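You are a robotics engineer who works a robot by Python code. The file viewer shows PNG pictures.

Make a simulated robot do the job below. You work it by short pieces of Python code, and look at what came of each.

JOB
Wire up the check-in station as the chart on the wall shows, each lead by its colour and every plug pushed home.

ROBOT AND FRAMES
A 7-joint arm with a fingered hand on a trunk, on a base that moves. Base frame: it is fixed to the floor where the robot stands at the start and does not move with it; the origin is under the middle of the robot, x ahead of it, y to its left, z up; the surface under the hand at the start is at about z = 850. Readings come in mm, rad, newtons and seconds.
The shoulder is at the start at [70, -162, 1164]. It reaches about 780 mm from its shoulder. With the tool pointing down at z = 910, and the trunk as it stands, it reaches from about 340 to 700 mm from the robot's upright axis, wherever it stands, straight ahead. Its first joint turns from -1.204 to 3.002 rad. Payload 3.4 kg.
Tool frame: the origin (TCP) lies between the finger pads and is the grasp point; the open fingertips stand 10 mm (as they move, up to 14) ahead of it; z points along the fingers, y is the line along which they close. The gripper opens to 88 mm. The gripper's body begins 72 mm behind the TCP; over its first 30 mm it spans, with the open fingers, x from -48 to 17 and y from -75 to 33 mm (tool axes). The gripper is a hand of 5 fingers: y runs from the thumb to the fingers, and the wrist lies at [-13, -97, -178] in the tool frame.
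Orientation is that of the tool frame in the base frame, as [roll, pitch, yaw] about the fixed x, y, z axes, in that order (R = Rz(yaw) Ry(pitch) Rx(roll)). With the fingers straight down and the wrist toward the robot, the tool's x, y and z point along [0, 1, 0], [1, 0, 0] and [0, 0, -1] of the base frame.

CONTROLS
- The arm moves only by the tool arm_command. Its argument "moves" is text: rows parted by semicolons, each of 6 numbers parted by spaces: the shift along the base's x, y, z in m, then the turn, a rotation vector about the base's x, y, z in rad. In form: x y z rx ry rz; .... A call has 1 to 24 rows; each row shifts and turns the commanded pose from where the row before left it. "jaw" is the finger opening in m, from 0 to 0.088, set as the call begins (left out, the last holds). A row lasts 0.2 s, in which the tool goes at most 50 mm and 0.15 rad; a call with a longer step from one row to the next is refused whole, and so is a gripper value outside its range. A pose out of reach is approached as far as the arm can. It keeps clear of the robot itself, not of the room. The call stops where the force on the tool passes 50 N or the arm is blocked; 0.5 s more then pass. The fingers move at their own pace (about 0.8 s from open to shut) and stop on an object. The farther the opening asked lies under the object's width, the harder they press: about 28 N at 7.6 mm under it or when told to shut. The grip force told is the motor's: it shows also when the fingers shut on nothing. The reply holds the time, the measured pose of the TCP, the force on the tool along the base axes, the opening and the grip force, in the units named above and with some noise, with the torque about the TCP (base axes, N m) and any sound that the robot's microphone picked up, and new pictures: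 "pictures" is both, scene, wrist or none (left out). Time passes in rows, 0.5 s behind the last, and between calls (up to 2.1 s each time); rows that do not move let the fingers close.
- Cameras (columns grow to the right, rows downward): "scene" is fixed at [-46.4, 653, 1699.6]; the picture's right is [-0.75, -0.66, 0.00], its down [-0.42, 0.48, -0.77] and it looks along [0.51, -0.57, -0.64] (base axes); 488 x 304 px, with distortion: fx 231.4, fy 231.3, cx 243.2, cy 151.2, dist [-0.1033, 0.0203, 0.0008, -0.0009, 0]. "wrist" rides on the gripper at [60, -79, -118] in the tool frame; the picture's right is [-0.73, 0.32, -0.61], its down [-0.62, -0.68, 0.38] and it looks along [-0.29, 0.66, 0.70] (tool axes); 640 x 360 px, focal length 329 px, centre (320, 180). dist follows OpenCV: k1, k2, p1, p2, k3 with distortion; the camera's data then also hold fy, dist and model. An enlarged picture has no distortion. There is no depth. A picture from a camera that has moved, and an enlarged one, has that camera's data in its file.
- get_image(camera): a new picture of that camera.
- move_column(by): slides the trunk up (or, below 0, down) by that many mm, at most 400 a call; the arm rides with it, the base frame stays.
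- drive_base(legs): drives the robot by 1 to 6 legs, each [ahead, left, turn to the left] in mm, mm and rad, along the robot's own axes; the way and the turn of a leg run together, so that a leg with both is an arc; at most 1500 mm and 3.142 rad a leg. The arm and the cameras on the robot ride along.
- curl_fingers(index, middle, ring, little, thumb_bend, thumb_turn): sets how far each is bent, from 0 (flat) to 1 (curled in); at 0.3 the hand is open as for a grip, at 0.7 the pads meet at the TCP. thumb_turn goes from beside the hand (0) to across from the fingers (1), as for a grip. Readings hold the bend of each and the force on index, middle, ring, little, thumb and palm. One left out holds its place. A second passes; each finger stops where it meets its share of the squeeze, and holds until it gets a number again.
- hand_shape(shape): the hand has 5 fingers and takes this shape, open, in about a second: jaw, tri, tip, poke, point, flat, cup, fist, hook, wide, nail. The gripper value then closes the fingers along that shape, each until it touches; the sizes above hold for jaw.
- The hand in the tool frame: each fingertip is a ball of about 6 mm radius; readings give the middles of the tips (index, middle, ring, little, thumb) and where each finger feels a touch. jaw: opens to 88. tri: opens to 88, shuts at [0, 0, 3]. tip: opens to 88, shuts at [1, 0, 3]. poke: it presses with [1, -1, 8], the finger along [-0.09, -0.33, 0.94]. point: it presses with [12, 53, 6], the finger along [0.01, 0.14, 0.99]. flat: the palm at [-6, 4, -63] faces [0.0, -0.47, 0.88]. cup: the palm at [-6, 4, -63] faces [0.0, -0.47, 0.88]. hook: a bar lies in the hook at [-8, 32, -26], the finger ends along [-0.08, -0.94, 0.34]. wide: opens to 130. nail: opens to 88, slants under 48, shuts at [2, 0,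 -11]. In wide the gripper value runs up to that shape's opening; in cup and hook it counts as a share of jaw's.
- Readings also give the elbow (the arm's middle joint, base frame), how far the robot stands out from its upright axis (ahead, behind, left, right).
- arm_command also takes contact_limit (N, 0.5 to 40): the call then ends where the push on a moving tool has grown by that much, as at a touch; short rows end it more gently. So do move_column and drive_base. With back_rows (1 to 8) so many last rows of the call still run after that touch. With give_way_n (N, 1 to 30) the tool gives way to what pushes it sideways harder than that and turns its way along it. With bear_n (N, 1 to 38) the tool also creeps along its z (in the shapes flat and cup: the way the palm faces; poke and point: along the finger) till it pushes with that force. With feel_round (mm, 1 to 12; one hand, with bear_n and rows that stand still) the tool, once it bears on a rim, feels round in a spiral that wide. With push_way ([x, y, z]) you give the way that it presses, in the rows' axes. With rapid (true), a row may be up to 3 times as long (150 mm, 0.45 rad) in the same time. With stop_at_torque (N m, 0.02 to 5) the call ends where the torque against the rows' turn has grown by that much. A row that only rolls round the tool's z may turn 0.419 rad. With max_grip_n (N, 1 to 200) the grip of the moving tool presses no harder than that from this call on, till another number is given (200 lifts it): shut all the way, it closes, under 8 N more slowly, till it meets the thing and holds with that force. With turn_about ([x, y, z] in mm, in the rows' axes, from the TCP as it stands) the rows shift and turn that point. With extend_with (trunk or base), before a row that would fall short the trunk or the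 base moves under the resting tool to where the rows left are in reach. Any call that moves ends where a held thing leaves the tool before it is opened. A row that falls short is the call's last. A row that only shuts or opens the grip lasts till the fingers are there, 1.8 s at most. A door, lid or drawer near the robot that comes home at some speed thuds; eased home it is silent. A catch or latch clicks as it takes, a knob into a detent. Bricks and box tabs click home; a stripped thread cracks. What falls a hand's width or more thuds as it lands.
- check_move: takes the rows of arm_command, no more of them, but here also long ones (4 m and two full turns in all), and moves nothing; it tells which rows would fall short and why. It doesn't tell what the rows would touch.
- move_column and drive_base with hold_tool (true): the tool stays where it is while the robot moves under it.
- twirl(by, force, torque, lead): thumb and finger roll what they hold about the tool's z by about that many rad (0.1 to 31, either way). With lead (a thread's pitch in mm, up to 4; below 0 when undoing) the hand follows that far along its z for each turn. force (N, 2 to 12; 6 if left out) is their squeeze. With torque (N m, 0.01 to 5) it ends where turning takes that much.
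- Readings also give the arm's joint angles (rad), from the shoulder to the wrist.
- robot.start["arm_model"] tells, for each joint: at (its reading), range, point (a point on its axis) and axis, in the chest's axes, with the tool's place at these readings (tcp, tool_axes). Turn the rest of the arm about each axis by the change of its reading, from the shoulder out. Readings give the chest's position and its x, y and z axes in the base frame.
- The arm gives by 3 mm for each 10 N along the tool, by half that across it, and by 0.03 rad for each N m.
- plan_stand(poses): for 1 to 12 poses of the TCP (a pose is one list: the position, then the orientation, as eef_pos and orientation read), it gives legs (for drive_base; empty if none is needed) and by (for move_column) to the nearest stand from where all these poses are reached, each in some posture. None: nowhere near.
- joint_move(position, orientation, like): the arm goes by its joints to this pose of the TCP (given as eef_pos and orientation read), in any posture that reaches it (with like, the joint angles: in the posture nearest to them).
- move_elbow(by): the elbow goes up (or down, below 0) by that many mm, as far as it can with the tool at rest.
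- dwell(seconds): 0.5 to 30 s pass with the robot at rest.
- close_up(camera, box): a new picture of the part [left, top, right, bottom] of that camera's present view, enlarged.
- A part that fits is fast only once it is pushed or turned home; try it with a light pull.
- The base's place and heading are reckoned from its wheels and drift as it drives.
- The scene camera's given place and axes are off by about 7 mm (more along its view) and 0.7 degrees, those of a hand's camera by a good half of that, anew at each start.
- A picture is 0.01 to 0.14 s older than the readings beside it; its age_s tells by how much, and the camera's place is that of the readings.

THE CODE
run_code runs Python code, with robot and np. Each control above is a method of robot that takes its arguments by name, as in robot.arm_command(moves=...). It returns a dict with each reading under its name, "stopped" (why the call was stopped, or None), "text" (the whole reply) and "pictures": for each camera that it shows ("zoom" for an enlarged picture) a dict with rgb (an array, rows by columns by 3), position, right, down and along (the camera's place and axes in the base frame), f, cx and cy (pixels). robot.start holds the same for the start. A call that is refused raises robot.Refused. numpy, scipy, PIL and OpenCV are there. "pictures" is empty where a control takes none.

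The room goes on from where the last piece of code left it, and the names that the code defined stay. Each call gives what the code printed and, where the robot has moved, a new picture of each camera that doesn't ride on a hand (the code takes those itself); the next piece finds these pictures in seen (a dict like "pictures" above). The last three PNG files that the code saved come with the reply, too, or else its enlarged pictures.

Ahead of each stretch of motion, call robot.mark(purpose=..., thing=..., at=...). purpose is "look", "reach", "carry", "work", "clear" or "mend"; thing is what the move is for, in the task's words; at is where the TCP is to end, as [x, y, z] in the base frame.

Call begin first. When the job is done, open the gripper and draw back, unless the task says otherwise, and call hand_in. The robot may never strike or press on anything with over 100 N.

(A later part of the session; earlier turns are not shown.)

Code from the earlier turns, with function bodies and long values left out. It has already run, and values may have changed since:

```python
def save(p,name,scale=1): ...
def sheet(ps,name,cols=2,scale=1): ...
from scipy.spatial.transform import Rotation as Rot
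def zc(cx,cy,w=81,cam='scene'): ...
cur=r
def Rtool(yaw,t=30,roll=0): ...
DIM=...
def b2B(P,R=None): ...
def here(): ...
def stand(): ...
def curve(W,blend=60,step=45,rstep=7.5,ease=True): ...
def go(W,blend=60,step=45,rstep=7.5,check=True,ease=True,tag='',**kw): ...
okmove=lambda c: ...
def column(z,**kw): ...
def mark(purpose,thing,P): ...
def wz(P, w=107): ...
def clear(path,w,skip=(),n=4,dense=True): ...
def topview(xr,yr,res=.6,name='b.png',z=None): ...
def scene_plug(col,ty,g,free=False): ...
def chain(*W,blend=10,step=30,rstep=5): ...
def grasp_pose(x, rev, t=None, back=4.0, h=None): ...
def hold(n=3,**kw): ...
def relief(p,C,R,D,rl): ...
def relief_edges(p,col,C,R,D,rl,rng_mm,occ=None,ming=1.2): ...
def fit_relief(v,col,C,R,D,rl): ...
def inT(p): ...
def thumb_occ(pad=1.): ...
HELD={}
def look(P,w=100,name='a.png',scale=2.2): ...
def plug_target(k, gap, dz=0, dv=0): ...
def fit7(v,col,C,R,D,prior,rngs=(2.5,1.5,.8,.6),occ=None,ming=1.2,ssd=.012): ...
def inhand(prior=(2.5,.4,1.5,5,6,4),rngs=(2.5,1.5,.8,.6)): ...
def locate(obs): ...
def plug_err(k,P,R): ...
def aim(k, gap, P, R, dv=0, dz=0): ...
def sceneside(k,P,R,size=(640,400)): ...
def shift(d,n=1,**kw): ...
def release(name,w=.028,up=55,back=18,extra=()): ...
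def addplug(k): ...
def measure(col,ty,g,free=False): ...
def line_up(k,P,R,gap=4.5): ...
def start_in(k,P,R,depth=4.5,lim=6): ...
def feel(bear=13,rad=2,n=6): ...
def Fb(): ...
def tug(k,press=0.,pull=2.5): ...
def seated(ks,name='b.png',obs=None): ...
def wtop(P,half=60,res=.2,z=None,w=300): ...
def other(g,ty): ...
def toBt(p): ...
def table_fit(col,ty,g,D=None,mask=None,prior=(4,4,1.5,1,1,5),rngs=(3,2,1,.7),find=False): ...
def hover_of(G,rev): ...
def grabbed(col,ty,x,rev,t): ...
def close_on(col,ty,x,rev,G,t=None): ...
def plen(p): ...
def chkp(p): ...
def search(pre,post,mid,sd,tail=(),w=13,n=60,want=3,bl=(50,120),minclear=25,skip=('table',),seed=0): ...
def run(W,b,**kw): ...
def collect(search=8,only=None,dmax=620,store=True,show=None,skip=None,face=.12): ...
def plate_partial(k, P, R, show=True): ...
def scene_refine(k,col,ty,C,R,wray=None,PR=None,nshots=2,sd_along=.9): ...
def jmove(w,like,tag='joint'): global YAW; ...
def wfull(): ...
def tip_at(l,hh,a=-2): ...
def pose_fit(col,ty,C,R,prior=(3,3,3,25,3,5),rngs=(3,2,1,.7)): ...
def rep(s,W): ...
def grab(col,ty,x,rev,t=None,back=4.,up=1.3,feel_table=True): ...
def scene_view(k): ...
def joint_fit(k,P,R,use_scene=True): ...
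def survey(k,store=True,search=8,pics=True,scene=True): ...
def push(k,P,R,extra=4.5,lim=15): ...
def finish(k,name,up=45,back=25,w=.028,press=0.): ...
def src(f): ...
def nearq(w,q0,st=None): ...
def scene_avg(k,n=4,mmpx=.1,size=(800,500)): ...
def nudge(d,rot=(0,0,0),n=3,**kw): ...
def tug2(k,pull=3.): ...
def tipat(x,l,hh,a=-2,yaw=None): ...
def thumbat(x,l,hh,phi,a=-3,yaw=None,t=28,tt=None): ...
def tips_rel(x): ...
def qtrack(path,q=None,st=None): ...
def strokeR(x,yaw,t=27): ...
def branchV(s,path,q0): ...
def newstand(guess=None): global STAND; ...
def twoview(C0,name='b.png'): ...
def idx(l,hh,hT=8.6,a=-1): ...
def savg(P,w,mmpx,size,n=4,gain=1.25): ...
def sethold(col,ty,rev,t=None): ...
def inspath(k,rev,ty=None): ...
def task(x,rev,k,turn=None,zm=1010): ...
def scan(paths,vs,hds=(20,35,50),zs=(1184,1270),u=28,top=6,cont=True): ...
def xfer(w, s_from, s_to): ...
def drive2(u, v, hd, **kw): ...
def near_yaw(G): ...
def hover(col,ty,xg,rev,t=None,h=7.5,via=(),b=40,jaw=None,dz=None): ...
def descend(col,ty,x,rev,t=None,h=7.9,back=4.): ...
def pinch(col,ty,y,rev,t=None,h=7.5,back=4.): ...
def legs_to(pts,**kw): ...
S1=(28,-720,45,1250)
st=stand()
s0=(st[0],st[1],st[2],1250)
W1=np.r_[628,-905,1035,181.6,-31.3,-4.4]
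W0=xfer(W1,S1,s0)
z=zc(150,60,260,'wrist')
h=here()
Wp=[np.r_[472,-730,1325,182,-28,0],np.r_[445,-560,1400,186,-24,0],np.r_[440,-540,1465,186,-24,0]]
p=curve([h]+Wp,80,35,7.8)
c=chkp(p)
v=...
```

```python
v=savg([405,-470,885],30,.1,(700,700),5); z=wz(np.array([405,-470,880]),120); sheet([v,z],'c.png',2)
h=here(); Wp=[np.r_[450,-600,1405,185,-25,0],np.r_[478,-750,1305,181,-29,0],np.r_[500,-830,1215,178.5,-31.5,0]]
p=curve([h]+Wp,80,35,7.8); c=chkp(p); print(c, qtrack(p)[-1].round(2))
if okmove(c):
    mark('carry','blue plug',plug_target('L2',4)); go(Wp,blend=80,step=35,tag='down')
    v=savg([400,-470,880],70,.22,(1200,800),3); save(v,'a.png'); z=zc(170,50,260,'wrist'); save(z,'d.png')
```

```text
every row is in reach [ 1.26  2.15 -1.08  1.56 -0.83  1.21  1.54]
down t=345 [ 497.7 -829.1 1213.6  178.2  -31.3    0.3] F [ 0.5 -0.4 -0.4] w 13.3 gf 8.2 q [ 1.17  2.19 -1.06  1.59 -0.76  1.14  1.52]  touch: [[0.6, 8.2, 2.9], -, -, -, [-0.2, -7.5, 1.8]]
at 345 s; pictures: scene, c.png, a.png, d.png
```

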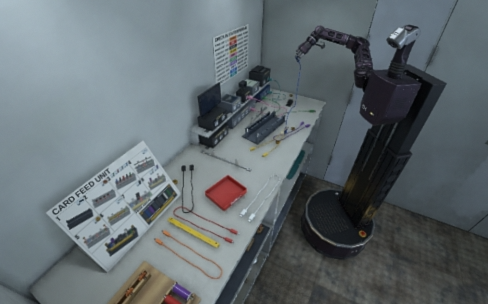

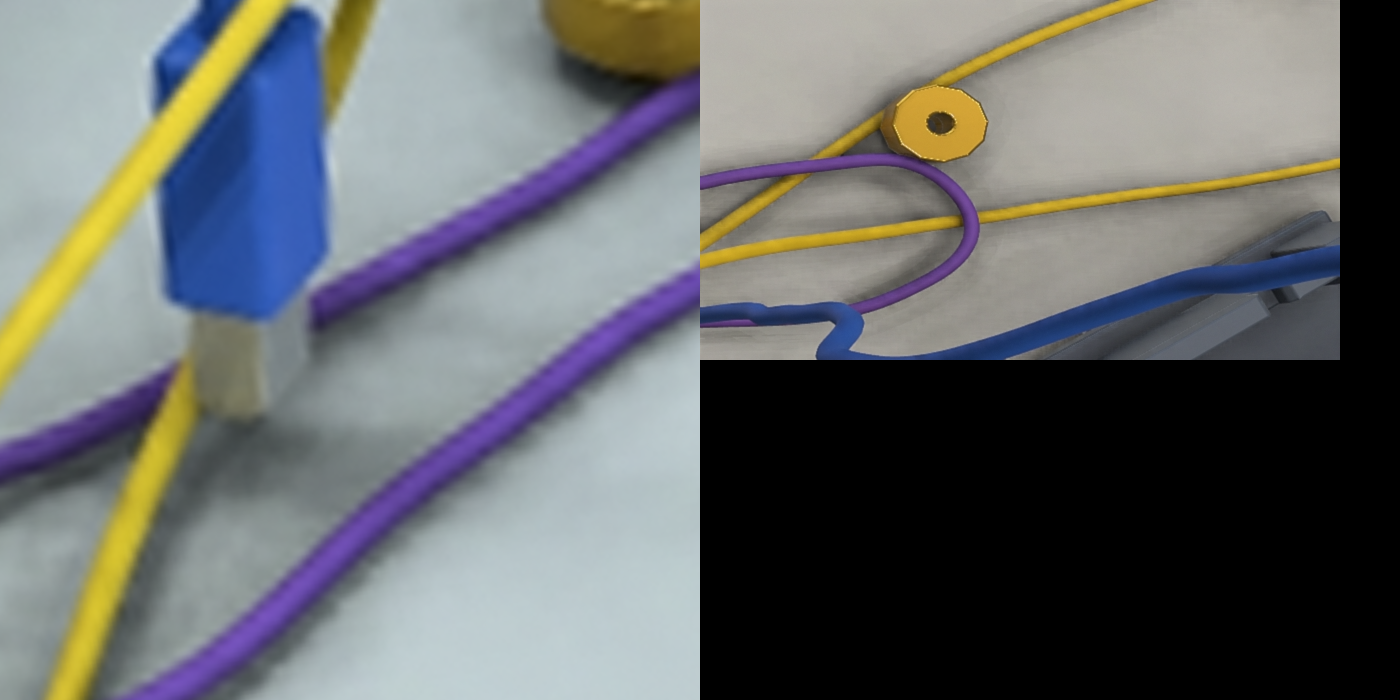

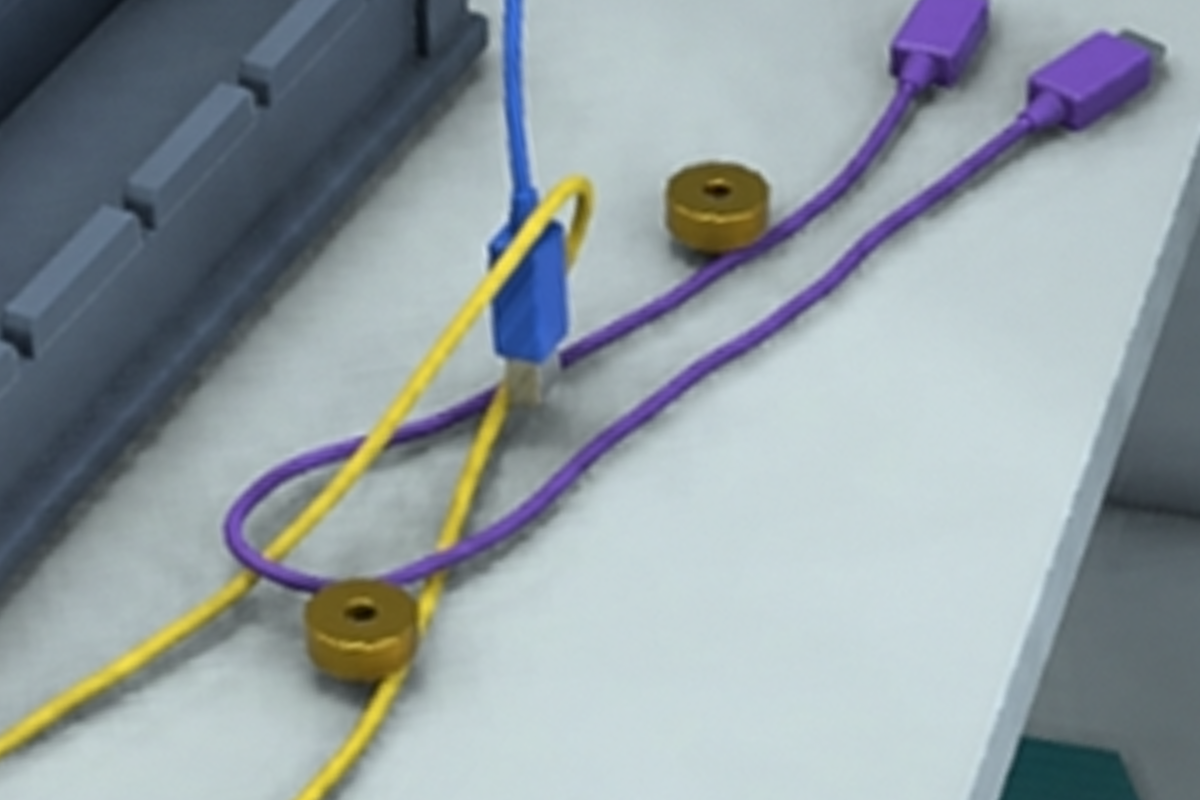

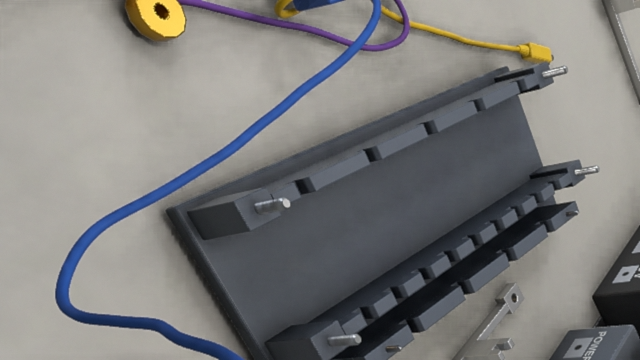

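```python
v=savg([405,-470,892],40,.13,(800,800),6); z=zc(180,15,110,'wrist'); sheet([v,z],'a.png',2)
v2=savg([440,-600,1000],300,.6,(900,1000),3); save(v2,'c.png'); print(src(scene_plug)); print(v['position'],v['along'])
```

```text
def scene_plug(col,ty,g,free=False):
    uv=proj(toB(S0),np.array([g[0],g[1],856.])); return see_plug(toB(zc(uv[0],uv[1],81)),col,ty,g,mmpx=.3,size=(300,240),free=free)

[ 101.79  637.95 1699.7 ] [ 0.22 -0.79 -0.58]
at 345 s; pictures: a.png, c.png
```

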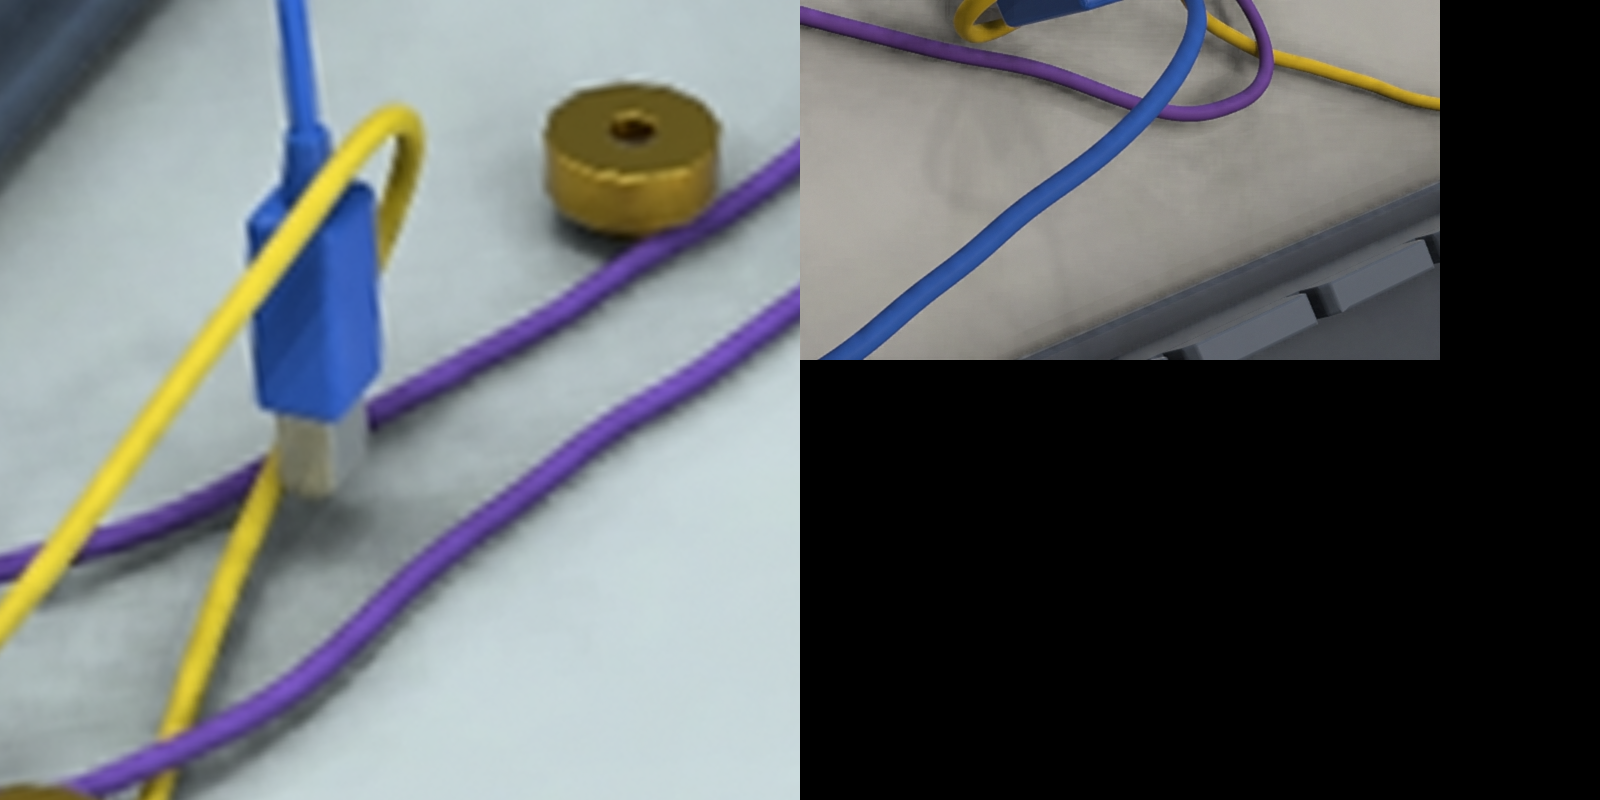

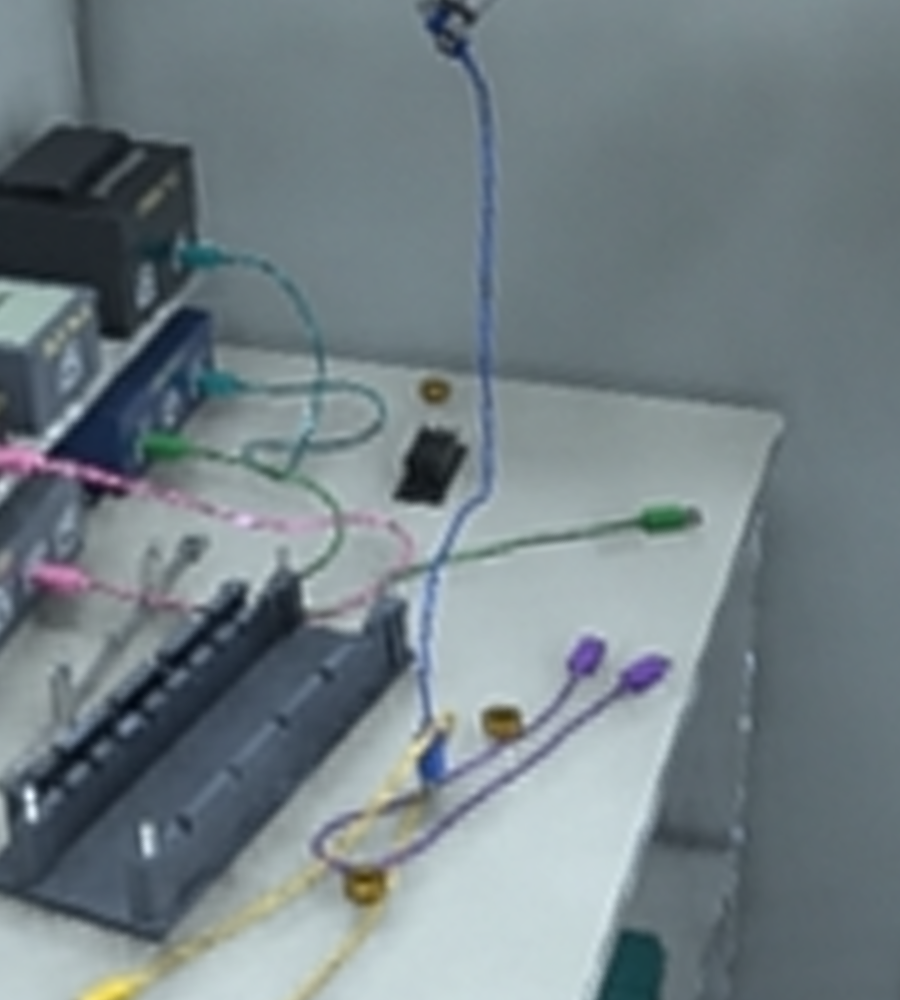

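```python
h=here(); print(h,DIM)
for w in [(490,-830,1190,120,-31,0),(490,-830,1190,135,-31,20),(490,-830,1190,135,-31,-20),(490,-820,1130,120,-31,0),(490,-820,1130,110,-20,0)]:
    w=np.array(w,float); p=curve([h,w],40,45,7.8); c=chkp(p); R=Rtool(*w[3:])@HELD['R']
    tail=-R[:,0]; ax=np.cross(tail,[0,0,-1]); an=np.arccos(-tail[2]); top=Rot.from_rotvec(ax/np.linalg.norm(ax)*an).apply(R[:,2])
    print(w,c[:100], qtrack(p)[-1].round(2),'top dir %.0f'%np.degrees(np.arctan2(top[1],top[0])),clear([w],13,n=2))
```

```text
[ 497.74 -829.14 1213.6   178.18  -31.28    0.27] {'P': [29.65, 11.65, 11.55, 1.5, 9.5, 5.5, 5.5, 2.7], 'V': [29.5, 20.6, 11, 1.5, 10, 14, 4.5, 1], 'L': [29.5, 15.7, 12.95, 1.5, 13.0, 11.7, 8, 1.5], 'U': [29.65, 16.65, 10.62, 1.5, 9, 12, 4.5, 1], 'Ls': [29.5, 12.95, 15.7, 1.5, 13, 8, 11.7, 1.5]}
[ 490. -830. 1190.  120.  -31.    0.] would fall short: row 9 (row 9: joint 2, 7 at its end (1 is at the shoulder); short by 2.0 mm and 0. [ 0.42  2.57 -1.06  2.   -1.28  0.27  3.  ] top dir 114 [(216.2, 'wrist', 'wall'), (226.3, 'curl', 'wall')]
[ 490. -830. 1190.  135.  -31.   20.] every row is in reach [ 0.41  2.48 -0.89  1.93 -1.19  0.64  2.63] top dir 109 [(225.1, 'ttip', 'wall'), (226.0, 'wrist', 'wall')]
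[ 490. -830. 1190.  135.  -31.  -20.] every row is in reach [ 0.92  2.5  -1.33  2.09 -0.86  0.07  2.23] top dir 149 [(149.0, 'wrist', 'wall'), (181.7, 'palm', 'wall')]
[ 490. -820. 1130.  120.  -31.    0.] every row is in reach [ 0.11  2.57 -1.12  2.17 -0.13 -0.26  1.97] top dir 114 [(226.2, 'wrist', 'wall'), (236.3, 'curl', 'wall')]
[ 490. -820. 1130.  110.  -20.    0.] every row is in reach [ 0.09  2.57 -1.11  2.09  0.16 -0.1   1.94] top dir 104 [(217.6, 'wrist', 'wall'), (225.3, 'palm', 'wall')]
at 345 s; pictures: scene
```

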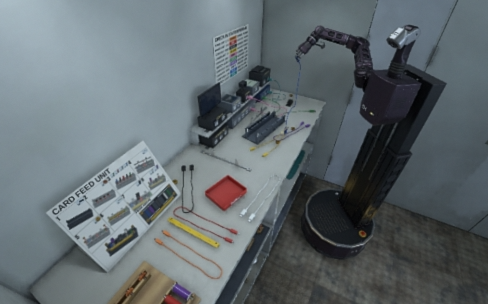

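```python
mark('carry','blue plug',np.array([490,-830,1170]))
go([np.array([490,-830,1170,135,-31,22.])],step=30,rstep=7,tag='turn')
v=savg([405,-470,885],40,.13,(800,800),4); z=wz(np.array([405,-470,880]),140); sheet([v,z],'a.png',2)
v2=savg([440,-600,1000],300,.6,(900,1000),2); sheet([v2,wfull()],'c.png',2)
```

```text
turn t=347 [ 492.3 -829.6 1169.7  135.2  -31.1   21.8] F [-0.3 -1.1 -0.2] w 13.5 gf 8.2 q [ 0.38  2.44 -0.88  1.95 -1.29  0.64  2.72]  touch: [[0.8, 8.0, 2.8], -, -, -, [0.6, -7.8, 2.0]]
at 347 s; pictures: scene, a.png, c.png
```

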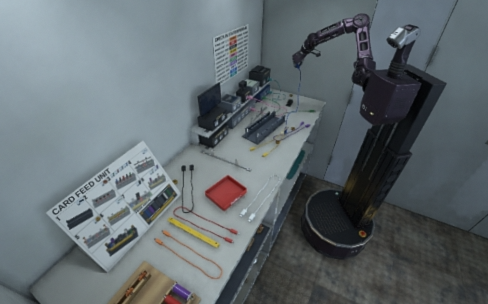

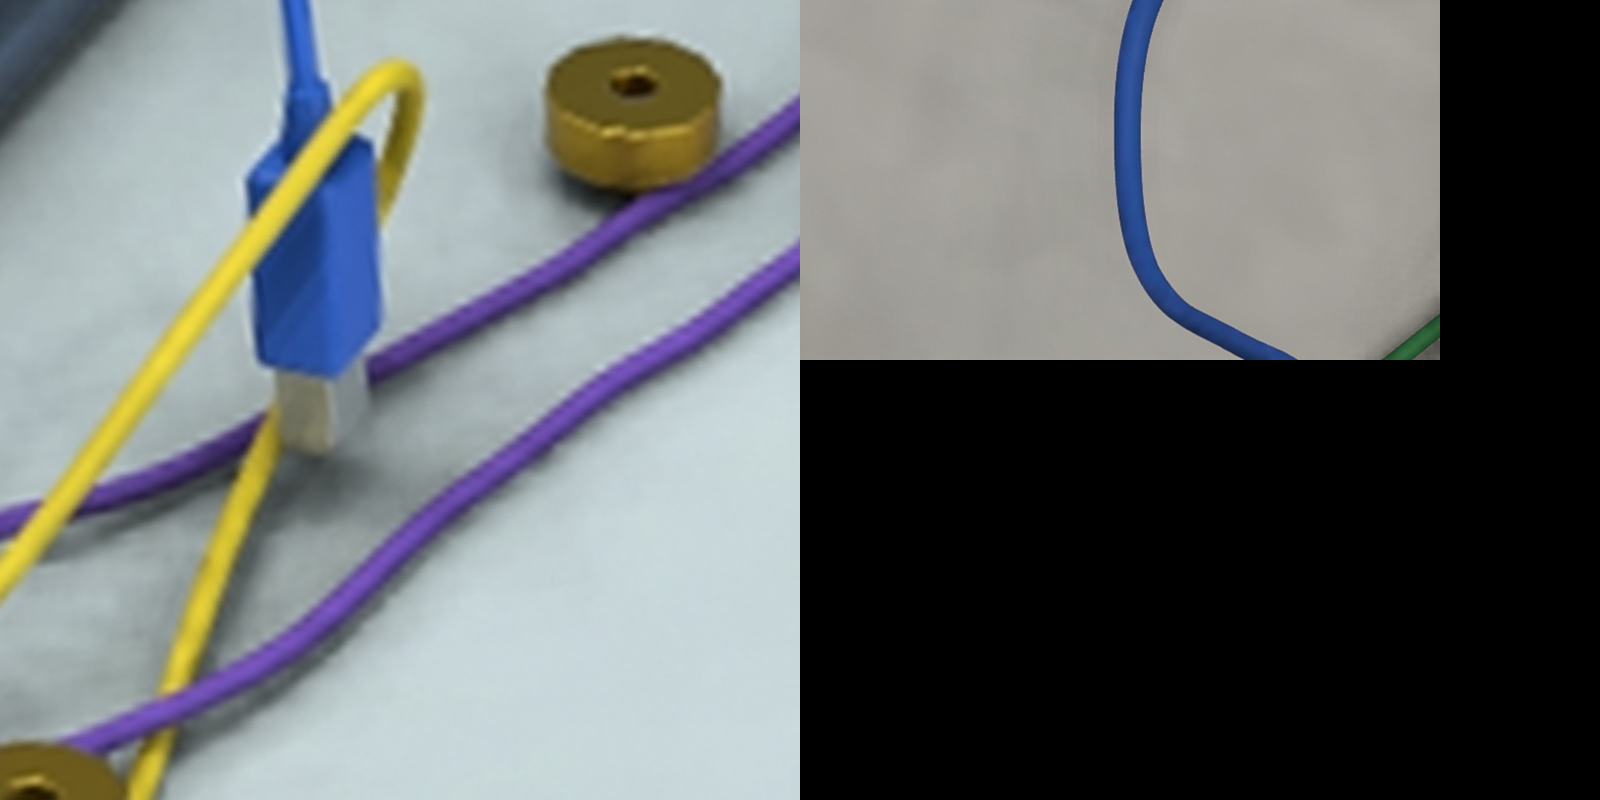

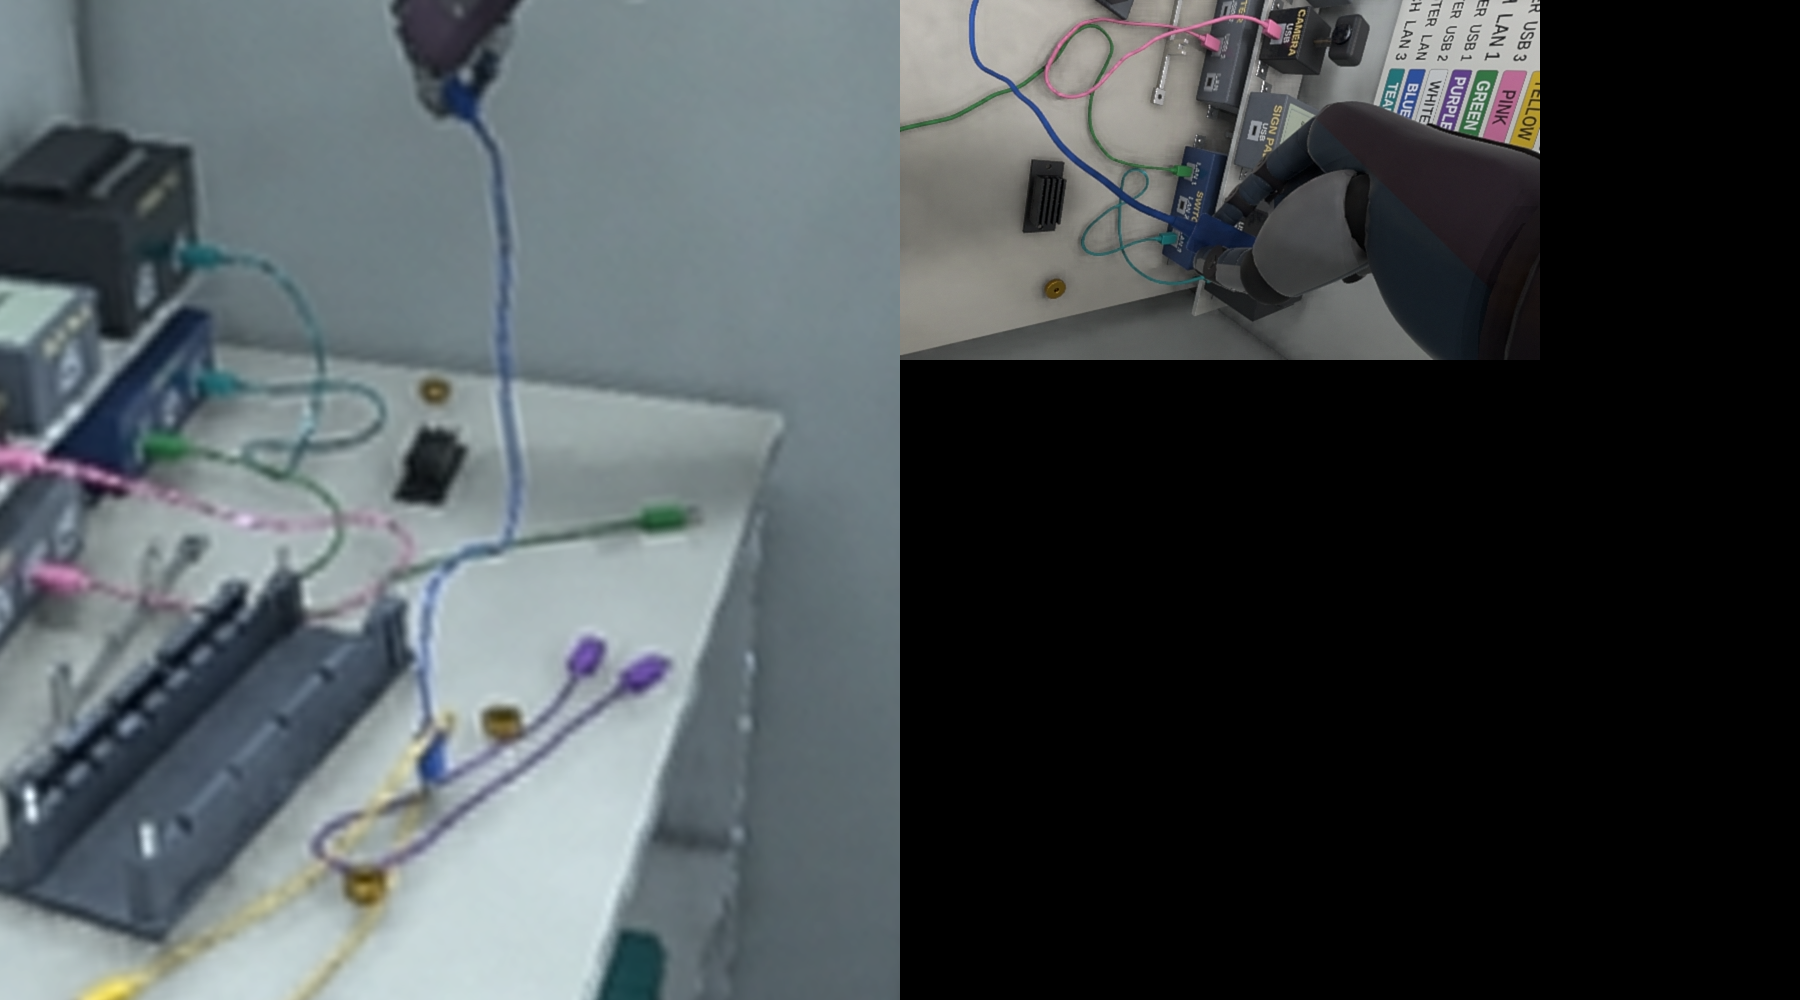

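```python
h=here(); Wp=[np.array([500,-893,1285,135,-31,22.])]
p=curve([h]+Wp,80,25,7.8); c=chkp(p); print(c, qtrack(p)[-1].round(2),clear(Wp,13,n=2))
if okmove(c):
    mark('carry','blue lead out of the yellow loop',Wp[-1]); go(Wp,step=25,tag='tip')
    v=savg([410,-490,885],50,.16,(1000,800),4); save(v,'a.png')
```

```text
every row is in reach [ 0.52  2.43 -0.77  1.54 -1.01  1.05  2.25] [(162.2, 'ttip', 'wall'), (163.6, 'thumb', 'wall')]
tip t=349 [ 500.1 -892.6 1283.4  135.   -30.7   22.1] F [-0.2 -0.6 -0.8] w 13.3 gf 8.4 q [ 0.58  2.38 -0.71  1.54 -1.12  1.13  2.32]  touch: [[0.5, 8.5, 3.2], -, -, -, [0.8, -7.5, 2.5]]
at 350 s; pictures: scene, a.png
```

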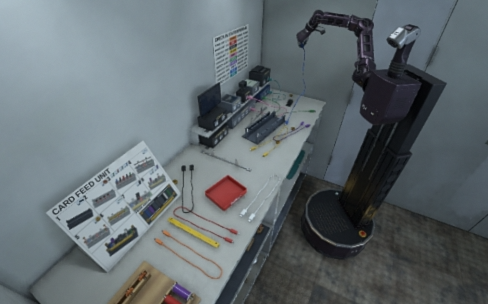

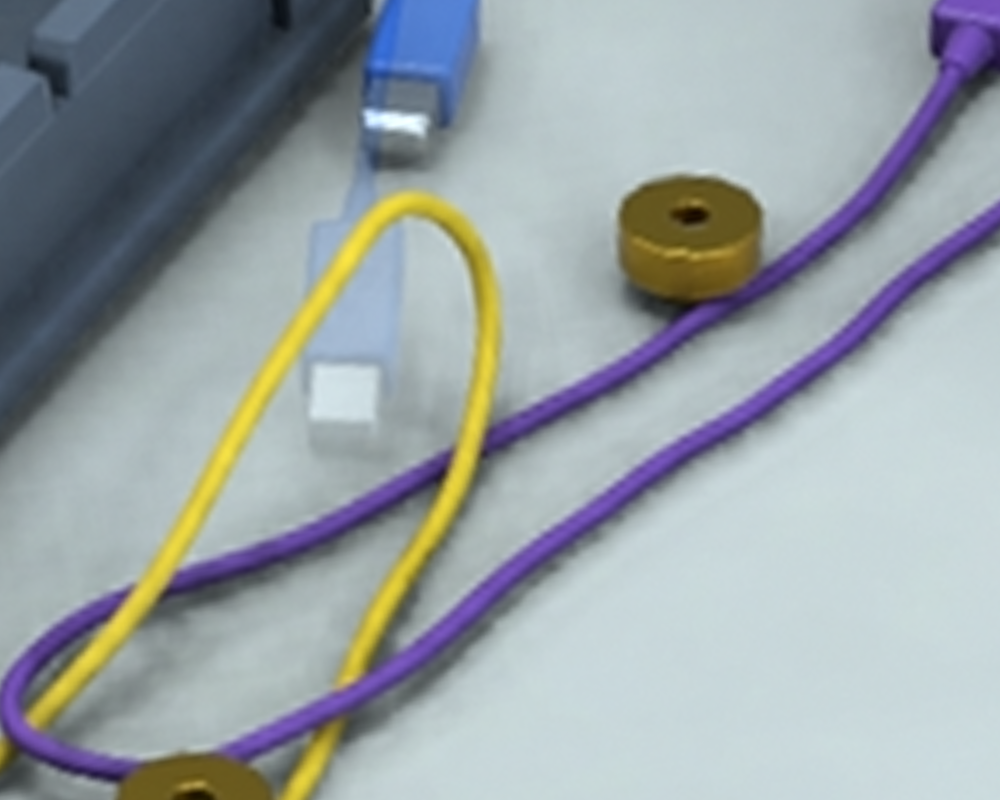

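```python
v=savg([430,-590,865],60,.2,(1000,800),4); save(v,'a.png'); v2=savg([480,-720,980],300,.6,(900,1000),2); sheet([v2,wfull()],'c.png',2)
```

```text
at 350 s; pictures: a.png, c.png
```

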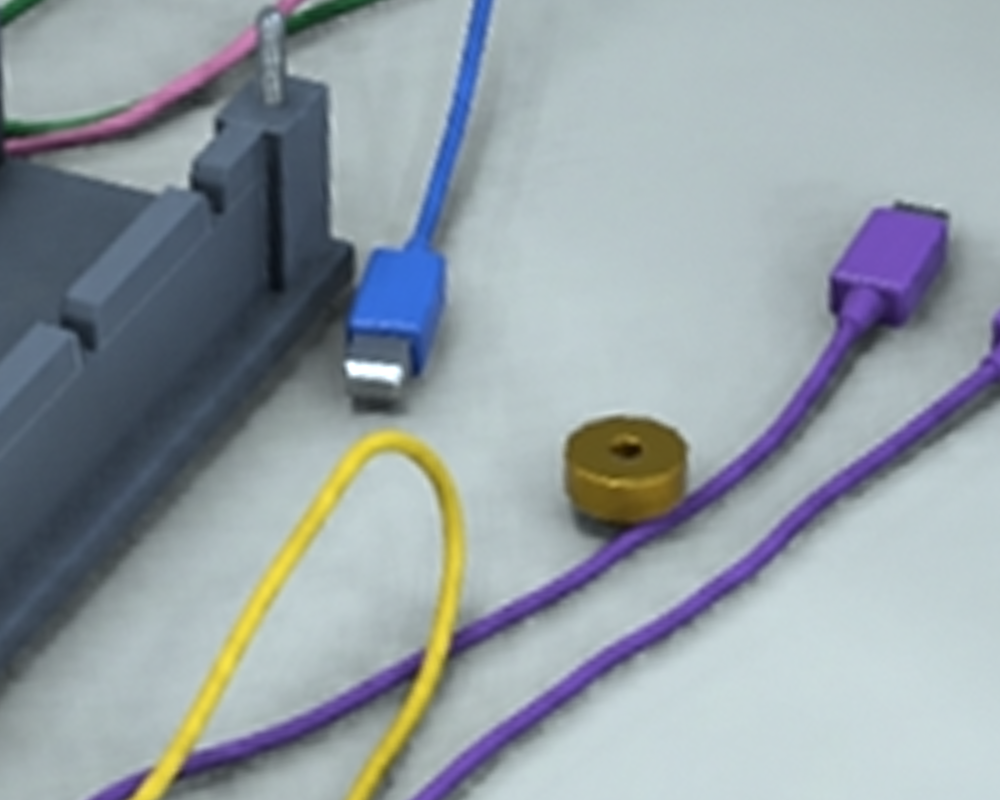

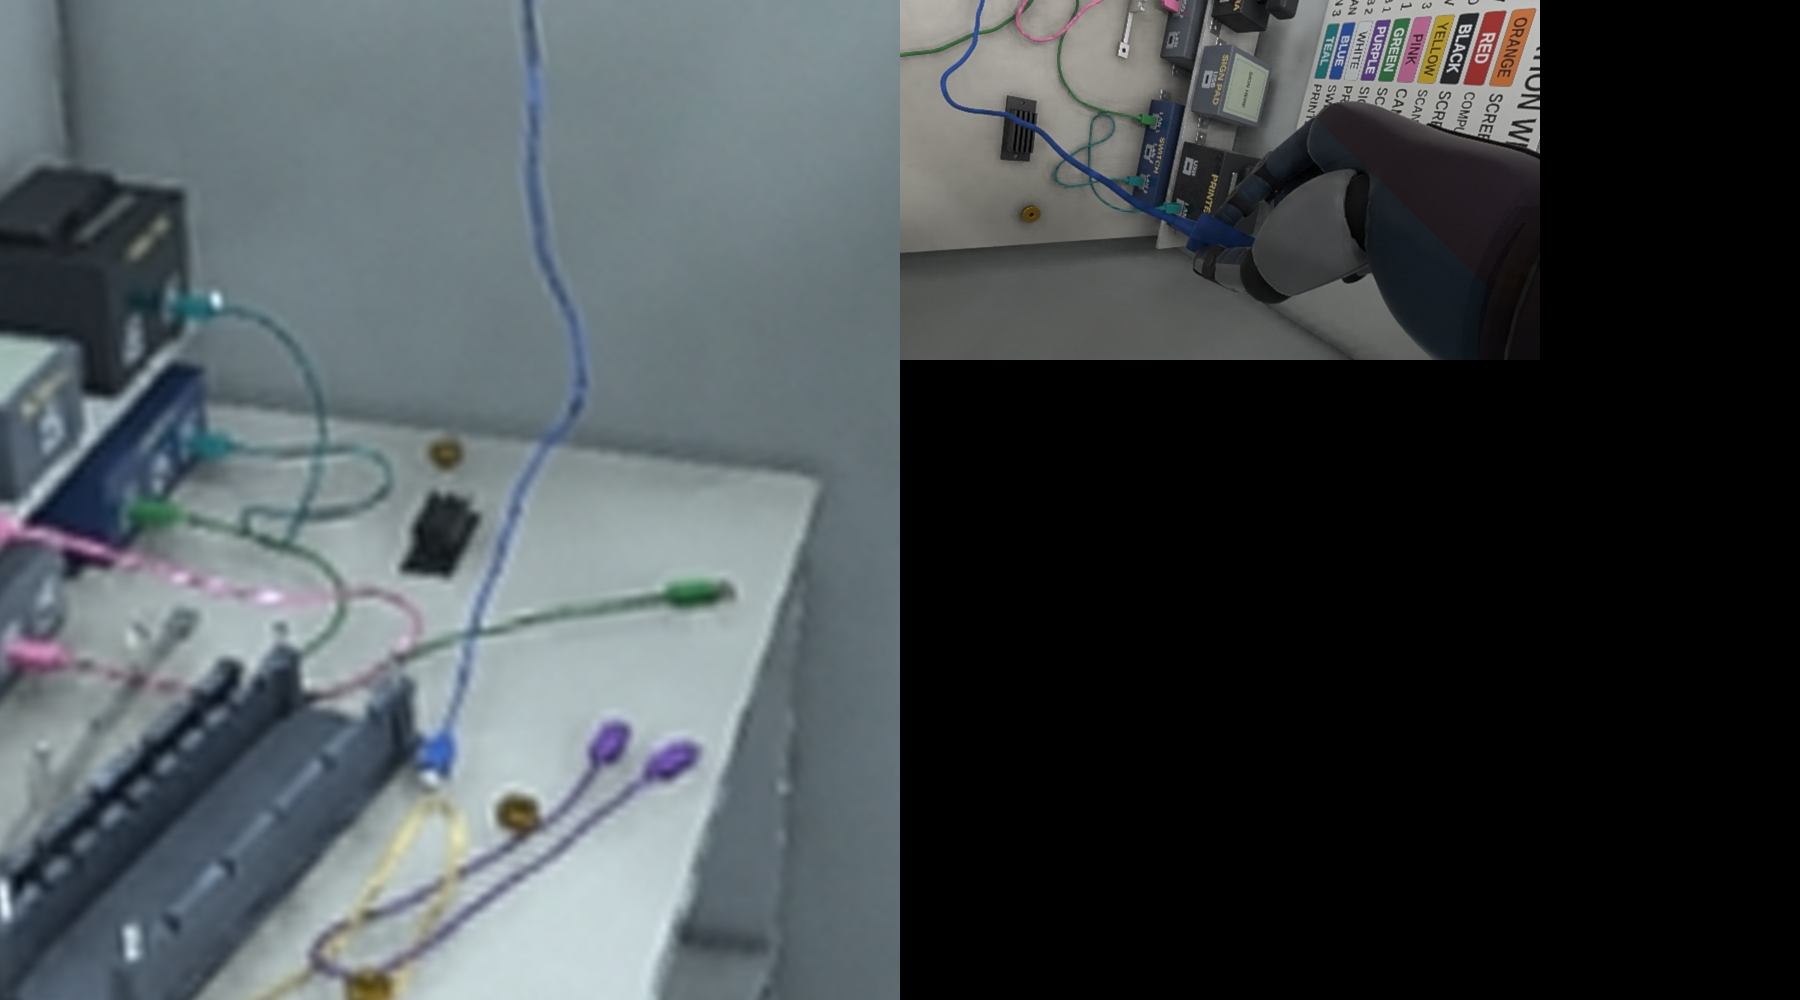

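```python
x,ims,e,n=scene_plug('blue','L',[448,-612,95]); print(x,e,n); xb2=np.array(x[:3])
for d in [(0,0),(-10,0),(0,-40),(0,-70),(-10,-70),(0,-100)]:
    xx=xb2+[*d,0]; G=grasp_pose(xx,True,h=7.5); print(d,G.round(0),clear([hover_of(G,True),G],29,n=3))
for c,g in [('p1',[365,-668,-95]),('p2',[325,-660,-110])]:
    x,ims,e,n=scene_plug('purple','U',g); print(c,x,e,n)
```

```text
[ 461.46 -626.06   97.29] 0.06229073865114593 39
(0, 0) [ 462. -632.  861.  277.  -35.    0.] [(-22.9, 'thumb', 'frame'), (-11.7, 'ttip', 'frame'), (-4.5, 'thumb', 'pinD')]
(-10, 0) [ 452. -632.  861.  277.  -35.    0.] [(-16.1, 'thumb', 'frame'), (-1.8, 'ttip', 'frame'), (4.3, 'thumb', 'pinD')]
(0, -40) [ 462. -672.  861.  277.  -35.    0.] [(7.7, 'ttip', 'frame'), (9.8, 'thumb', 'frame'), (14.8, 'curl', 'frame')]
(0, -70) [ 462. -702.  861.  277.  -35.    0.] [(27.0, 'curl', 'table'), (36.8, 'cam', 'sink'), (37.3, 'ttip', 'frame')]
(-10, -70) [ 452. -702.  861.  277.  -35.    0.] [(27.0, 'curl', 'table'), (35.7, 'cam', 'sink'), (38.9, 'ttip', 'frame')]
(0, -100) [ 462. -732.  861.  277.  -35.    0.] [(25.0, 'cam', 'sink'), (27.0, 'curl', 'table'), (55.3, 'cam', 'table')]
p1 [ 368.21 -671.46  -94.6 ] 0.0500908987217656 48
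p2 [ 328.47 -661.04 -114.64] 0.05764444029888851 50
at 350 s; pictures: 1566_zoom.png, 1567_zoom.png, 1568_zoom.png
```

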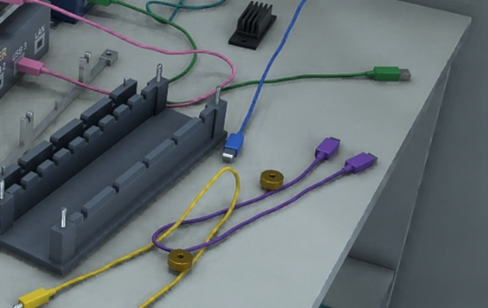

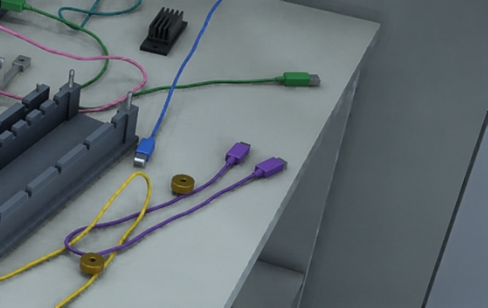

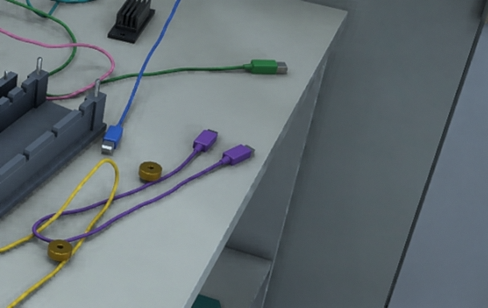

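```python
topview((300,700),(-950,-500),.5,'a.png')
for w in [(440,-960,1283,135,-31,22),(420,-950,1283,135,-31,22),(420,-950,1283,125,-31,15)]:
    p=curve([here(),np.array(w,float)],80,25,7.8); print(w,chkp(p)[:100], qtrack(p)[-1].round(2),clear([w],13,n=2))
```

```text
(440, -960, 1283, 135, -31, 22) every row is in reach [ 0.84  2.48 -0.91  1.56 -1.11  1.18  2.12] [(95.2, 'ttip', 'wall'), (96.6, 'thumb', 'wall')]
(420, -950, 1283, 135, -31, 22) every row is in reach [ 0.87  2.54 -0.92  1.66 -1.11  1.17  2.16] [(105.2, 'ttip', 'wall'), (106.6, 'thumb', 'wall')]
(420, -950, 1283, 125, -31, 15) every row is in reach [ 0.9   2.57 -0.94  1.71 -1.16  1.09  2.38] [(106.5, 'ttip', 'wall'), (107.9, 'thumb', 'wall')]
at 350 s; pictures: scene, a.png
```

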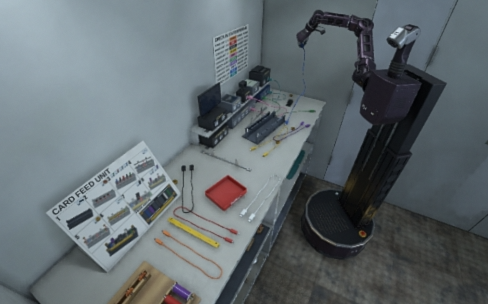

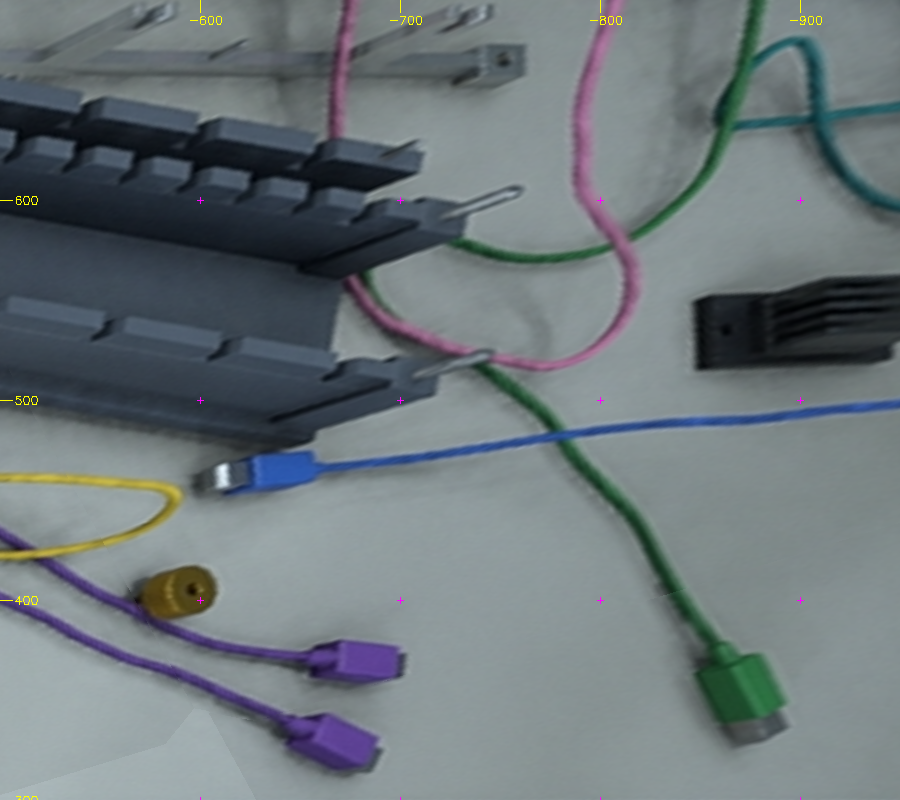

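```python
w=np.array([425,-958,1283,133,-31,20.]); mark('carry','blue lead clear of the frame',w); go([w],step=20,tag='draw')
v=savg([450,-680,865],70,.25,(1000,700),1); v=savg([450,-680,865],70,.25,(1000,700),1); v=savg([450,-680,865],70,.25,(1000,700),3); save(v,'a.png')
```

```text
draw t=352 [ 422.5 -957.7 1283.9  133.   -31.3   20.1] F [ 0.5 -0.7  1.4] w 13.4 gf 7.8 q [ 0.88  2.53 -0.92  1.65 -1.12  1.16  2.19]  touch: [[0.7, 8.1, 3.2], -, -, -, [0.8, -7.8, 2.0]]
at 353 s; pictures: scene, a.png
```

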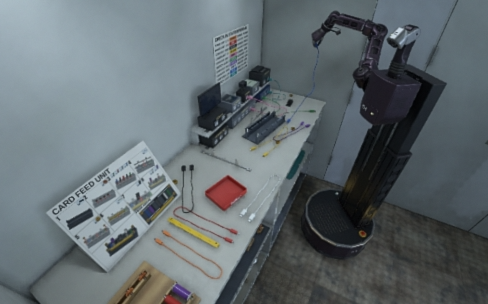

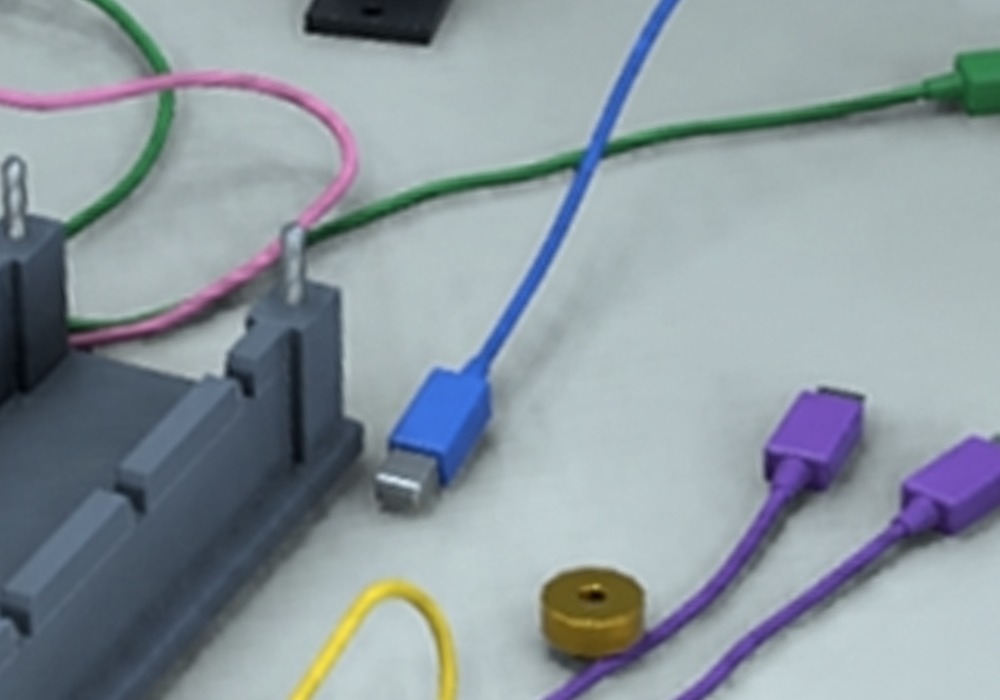

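```python
w=np.array([415,-992,1315,133,-31,20.]); p=curve([here(),w],80,20,7.8); print(chkp(p),qtrack(p)[-1].round(2),clear([w],13,n=2),cur['elbow'] if 'elbow' in cur else list(cur.keys()))
go([w],step=20,tag='draw')
v=savg([450,-680,865],70,.25,(1000,700),3); v=savg([450,-680,865],70,.25,(1000,700),3); save(v,'a.png')
x,ims,e,n=scene_plug('blue','L',[448,-680,80]); print(x,e,n)
```

```text
every row is in reach [ 0.88  2.51 -0.89  1.44 -1.07  1.28  2.02] [(63.4, 'ttip', 'wall'), (64.8, 'thumb', 'wall')] [280.3, -874.4, 1417.0]
draw t=354 [ 417.4 -993.6 1315.5  132.9  -31.    19.9] F [0.4 0.3 0.5] w 13.4 gf 8.7 q [ 0.86  2.51 -0.88  1.44 -1.06  1.28  2.03]  touch: [[0.5, 7.9, 3.7], -, -, -, [1.4, -8.3, 2.4]]
[ 446.03 -722.84   87.77] 0.055909338592734475 38
at 355 s; pictures: scene, a.png
```

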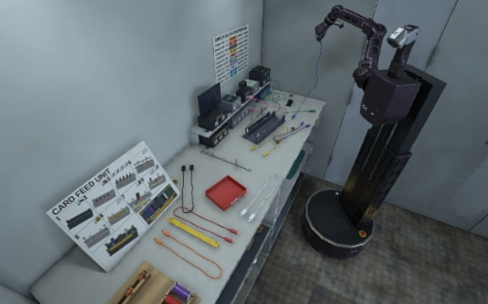

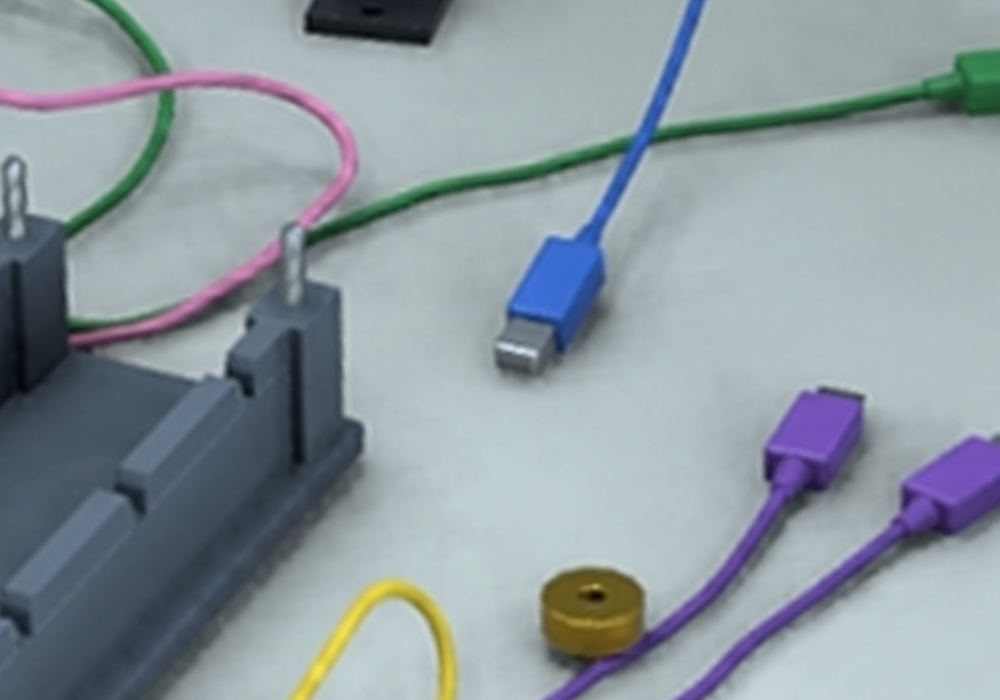

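```python
st=stand(); W1=np.r_[615,-850,1070,180,-31.3,0]; W0=xfer(W1,S1,st); print(W0,clear([W1],13,n=2))
Wp=[np.r_[455,-900,1200,155,-31,10],W0]; p=curve([here()]+Wp,80,45,7.8); c=chkp(p); print(c,qtrack(p)[-1].round(2),clear(p,13,n=2))
I=chain(W1,plug_target('L2',16,36),plug_target('L2',4),plug_target('L2',-16)); print(qtrack(I,qtrack(p)[-1],S1)[[0,-3,-1]].round(2))
```

```text
[ 507.54 -745.01 1069.3   175.6   -31.3     0.  ] [(78.0, 'wrist', 'wall'), (110.0, 'cam', 'wall')]
every row is in reach [ 1.4   2.07 -1.57  1.9  -1.1   0.66  1.74] [(61.8, 'ttip', 'wall'), (63.2, 'thumb', 'wall')]
[[ 1.4   2.07 -1.57  1.9  -1.1   0.66  1.74]
 [ 1.86  1.7  -2.57  1.15 -0.03  0.68  0.6 ]
 [ 1.22  1.31 -2.56  0.73  0.82  0.97  0.26]]
at 355 s; pictures: scene
```

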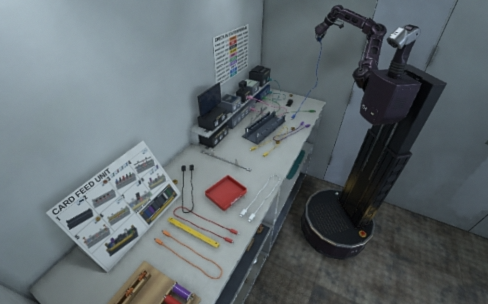

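```python
mark('carry','blue plug',plug_target('L2',4)); run(Wp,80,tag='down')
el=b2B(np.array(cur['elbow'])) if 'b2B' in globals() else None; print(cur['elbow'],el)
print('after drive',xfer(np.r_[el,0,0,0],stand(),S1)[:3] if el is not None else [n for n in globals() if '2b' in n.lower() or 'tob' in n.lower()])
v=savg([470,-800,880],150,.45,(1000,700),2); save(v,'a.png')
```

```text
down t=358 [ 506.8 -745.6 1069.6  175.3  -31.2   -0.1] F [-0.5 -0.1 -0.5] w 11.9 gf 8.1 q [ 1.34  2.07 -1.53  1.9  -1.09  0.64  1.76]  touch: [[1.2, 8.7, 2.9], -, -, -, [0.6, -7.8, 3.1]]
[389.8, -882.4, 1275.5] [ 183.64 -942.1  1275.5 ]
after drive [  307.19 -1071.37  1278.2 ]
at 358 s; pictures: scene, a.png
```

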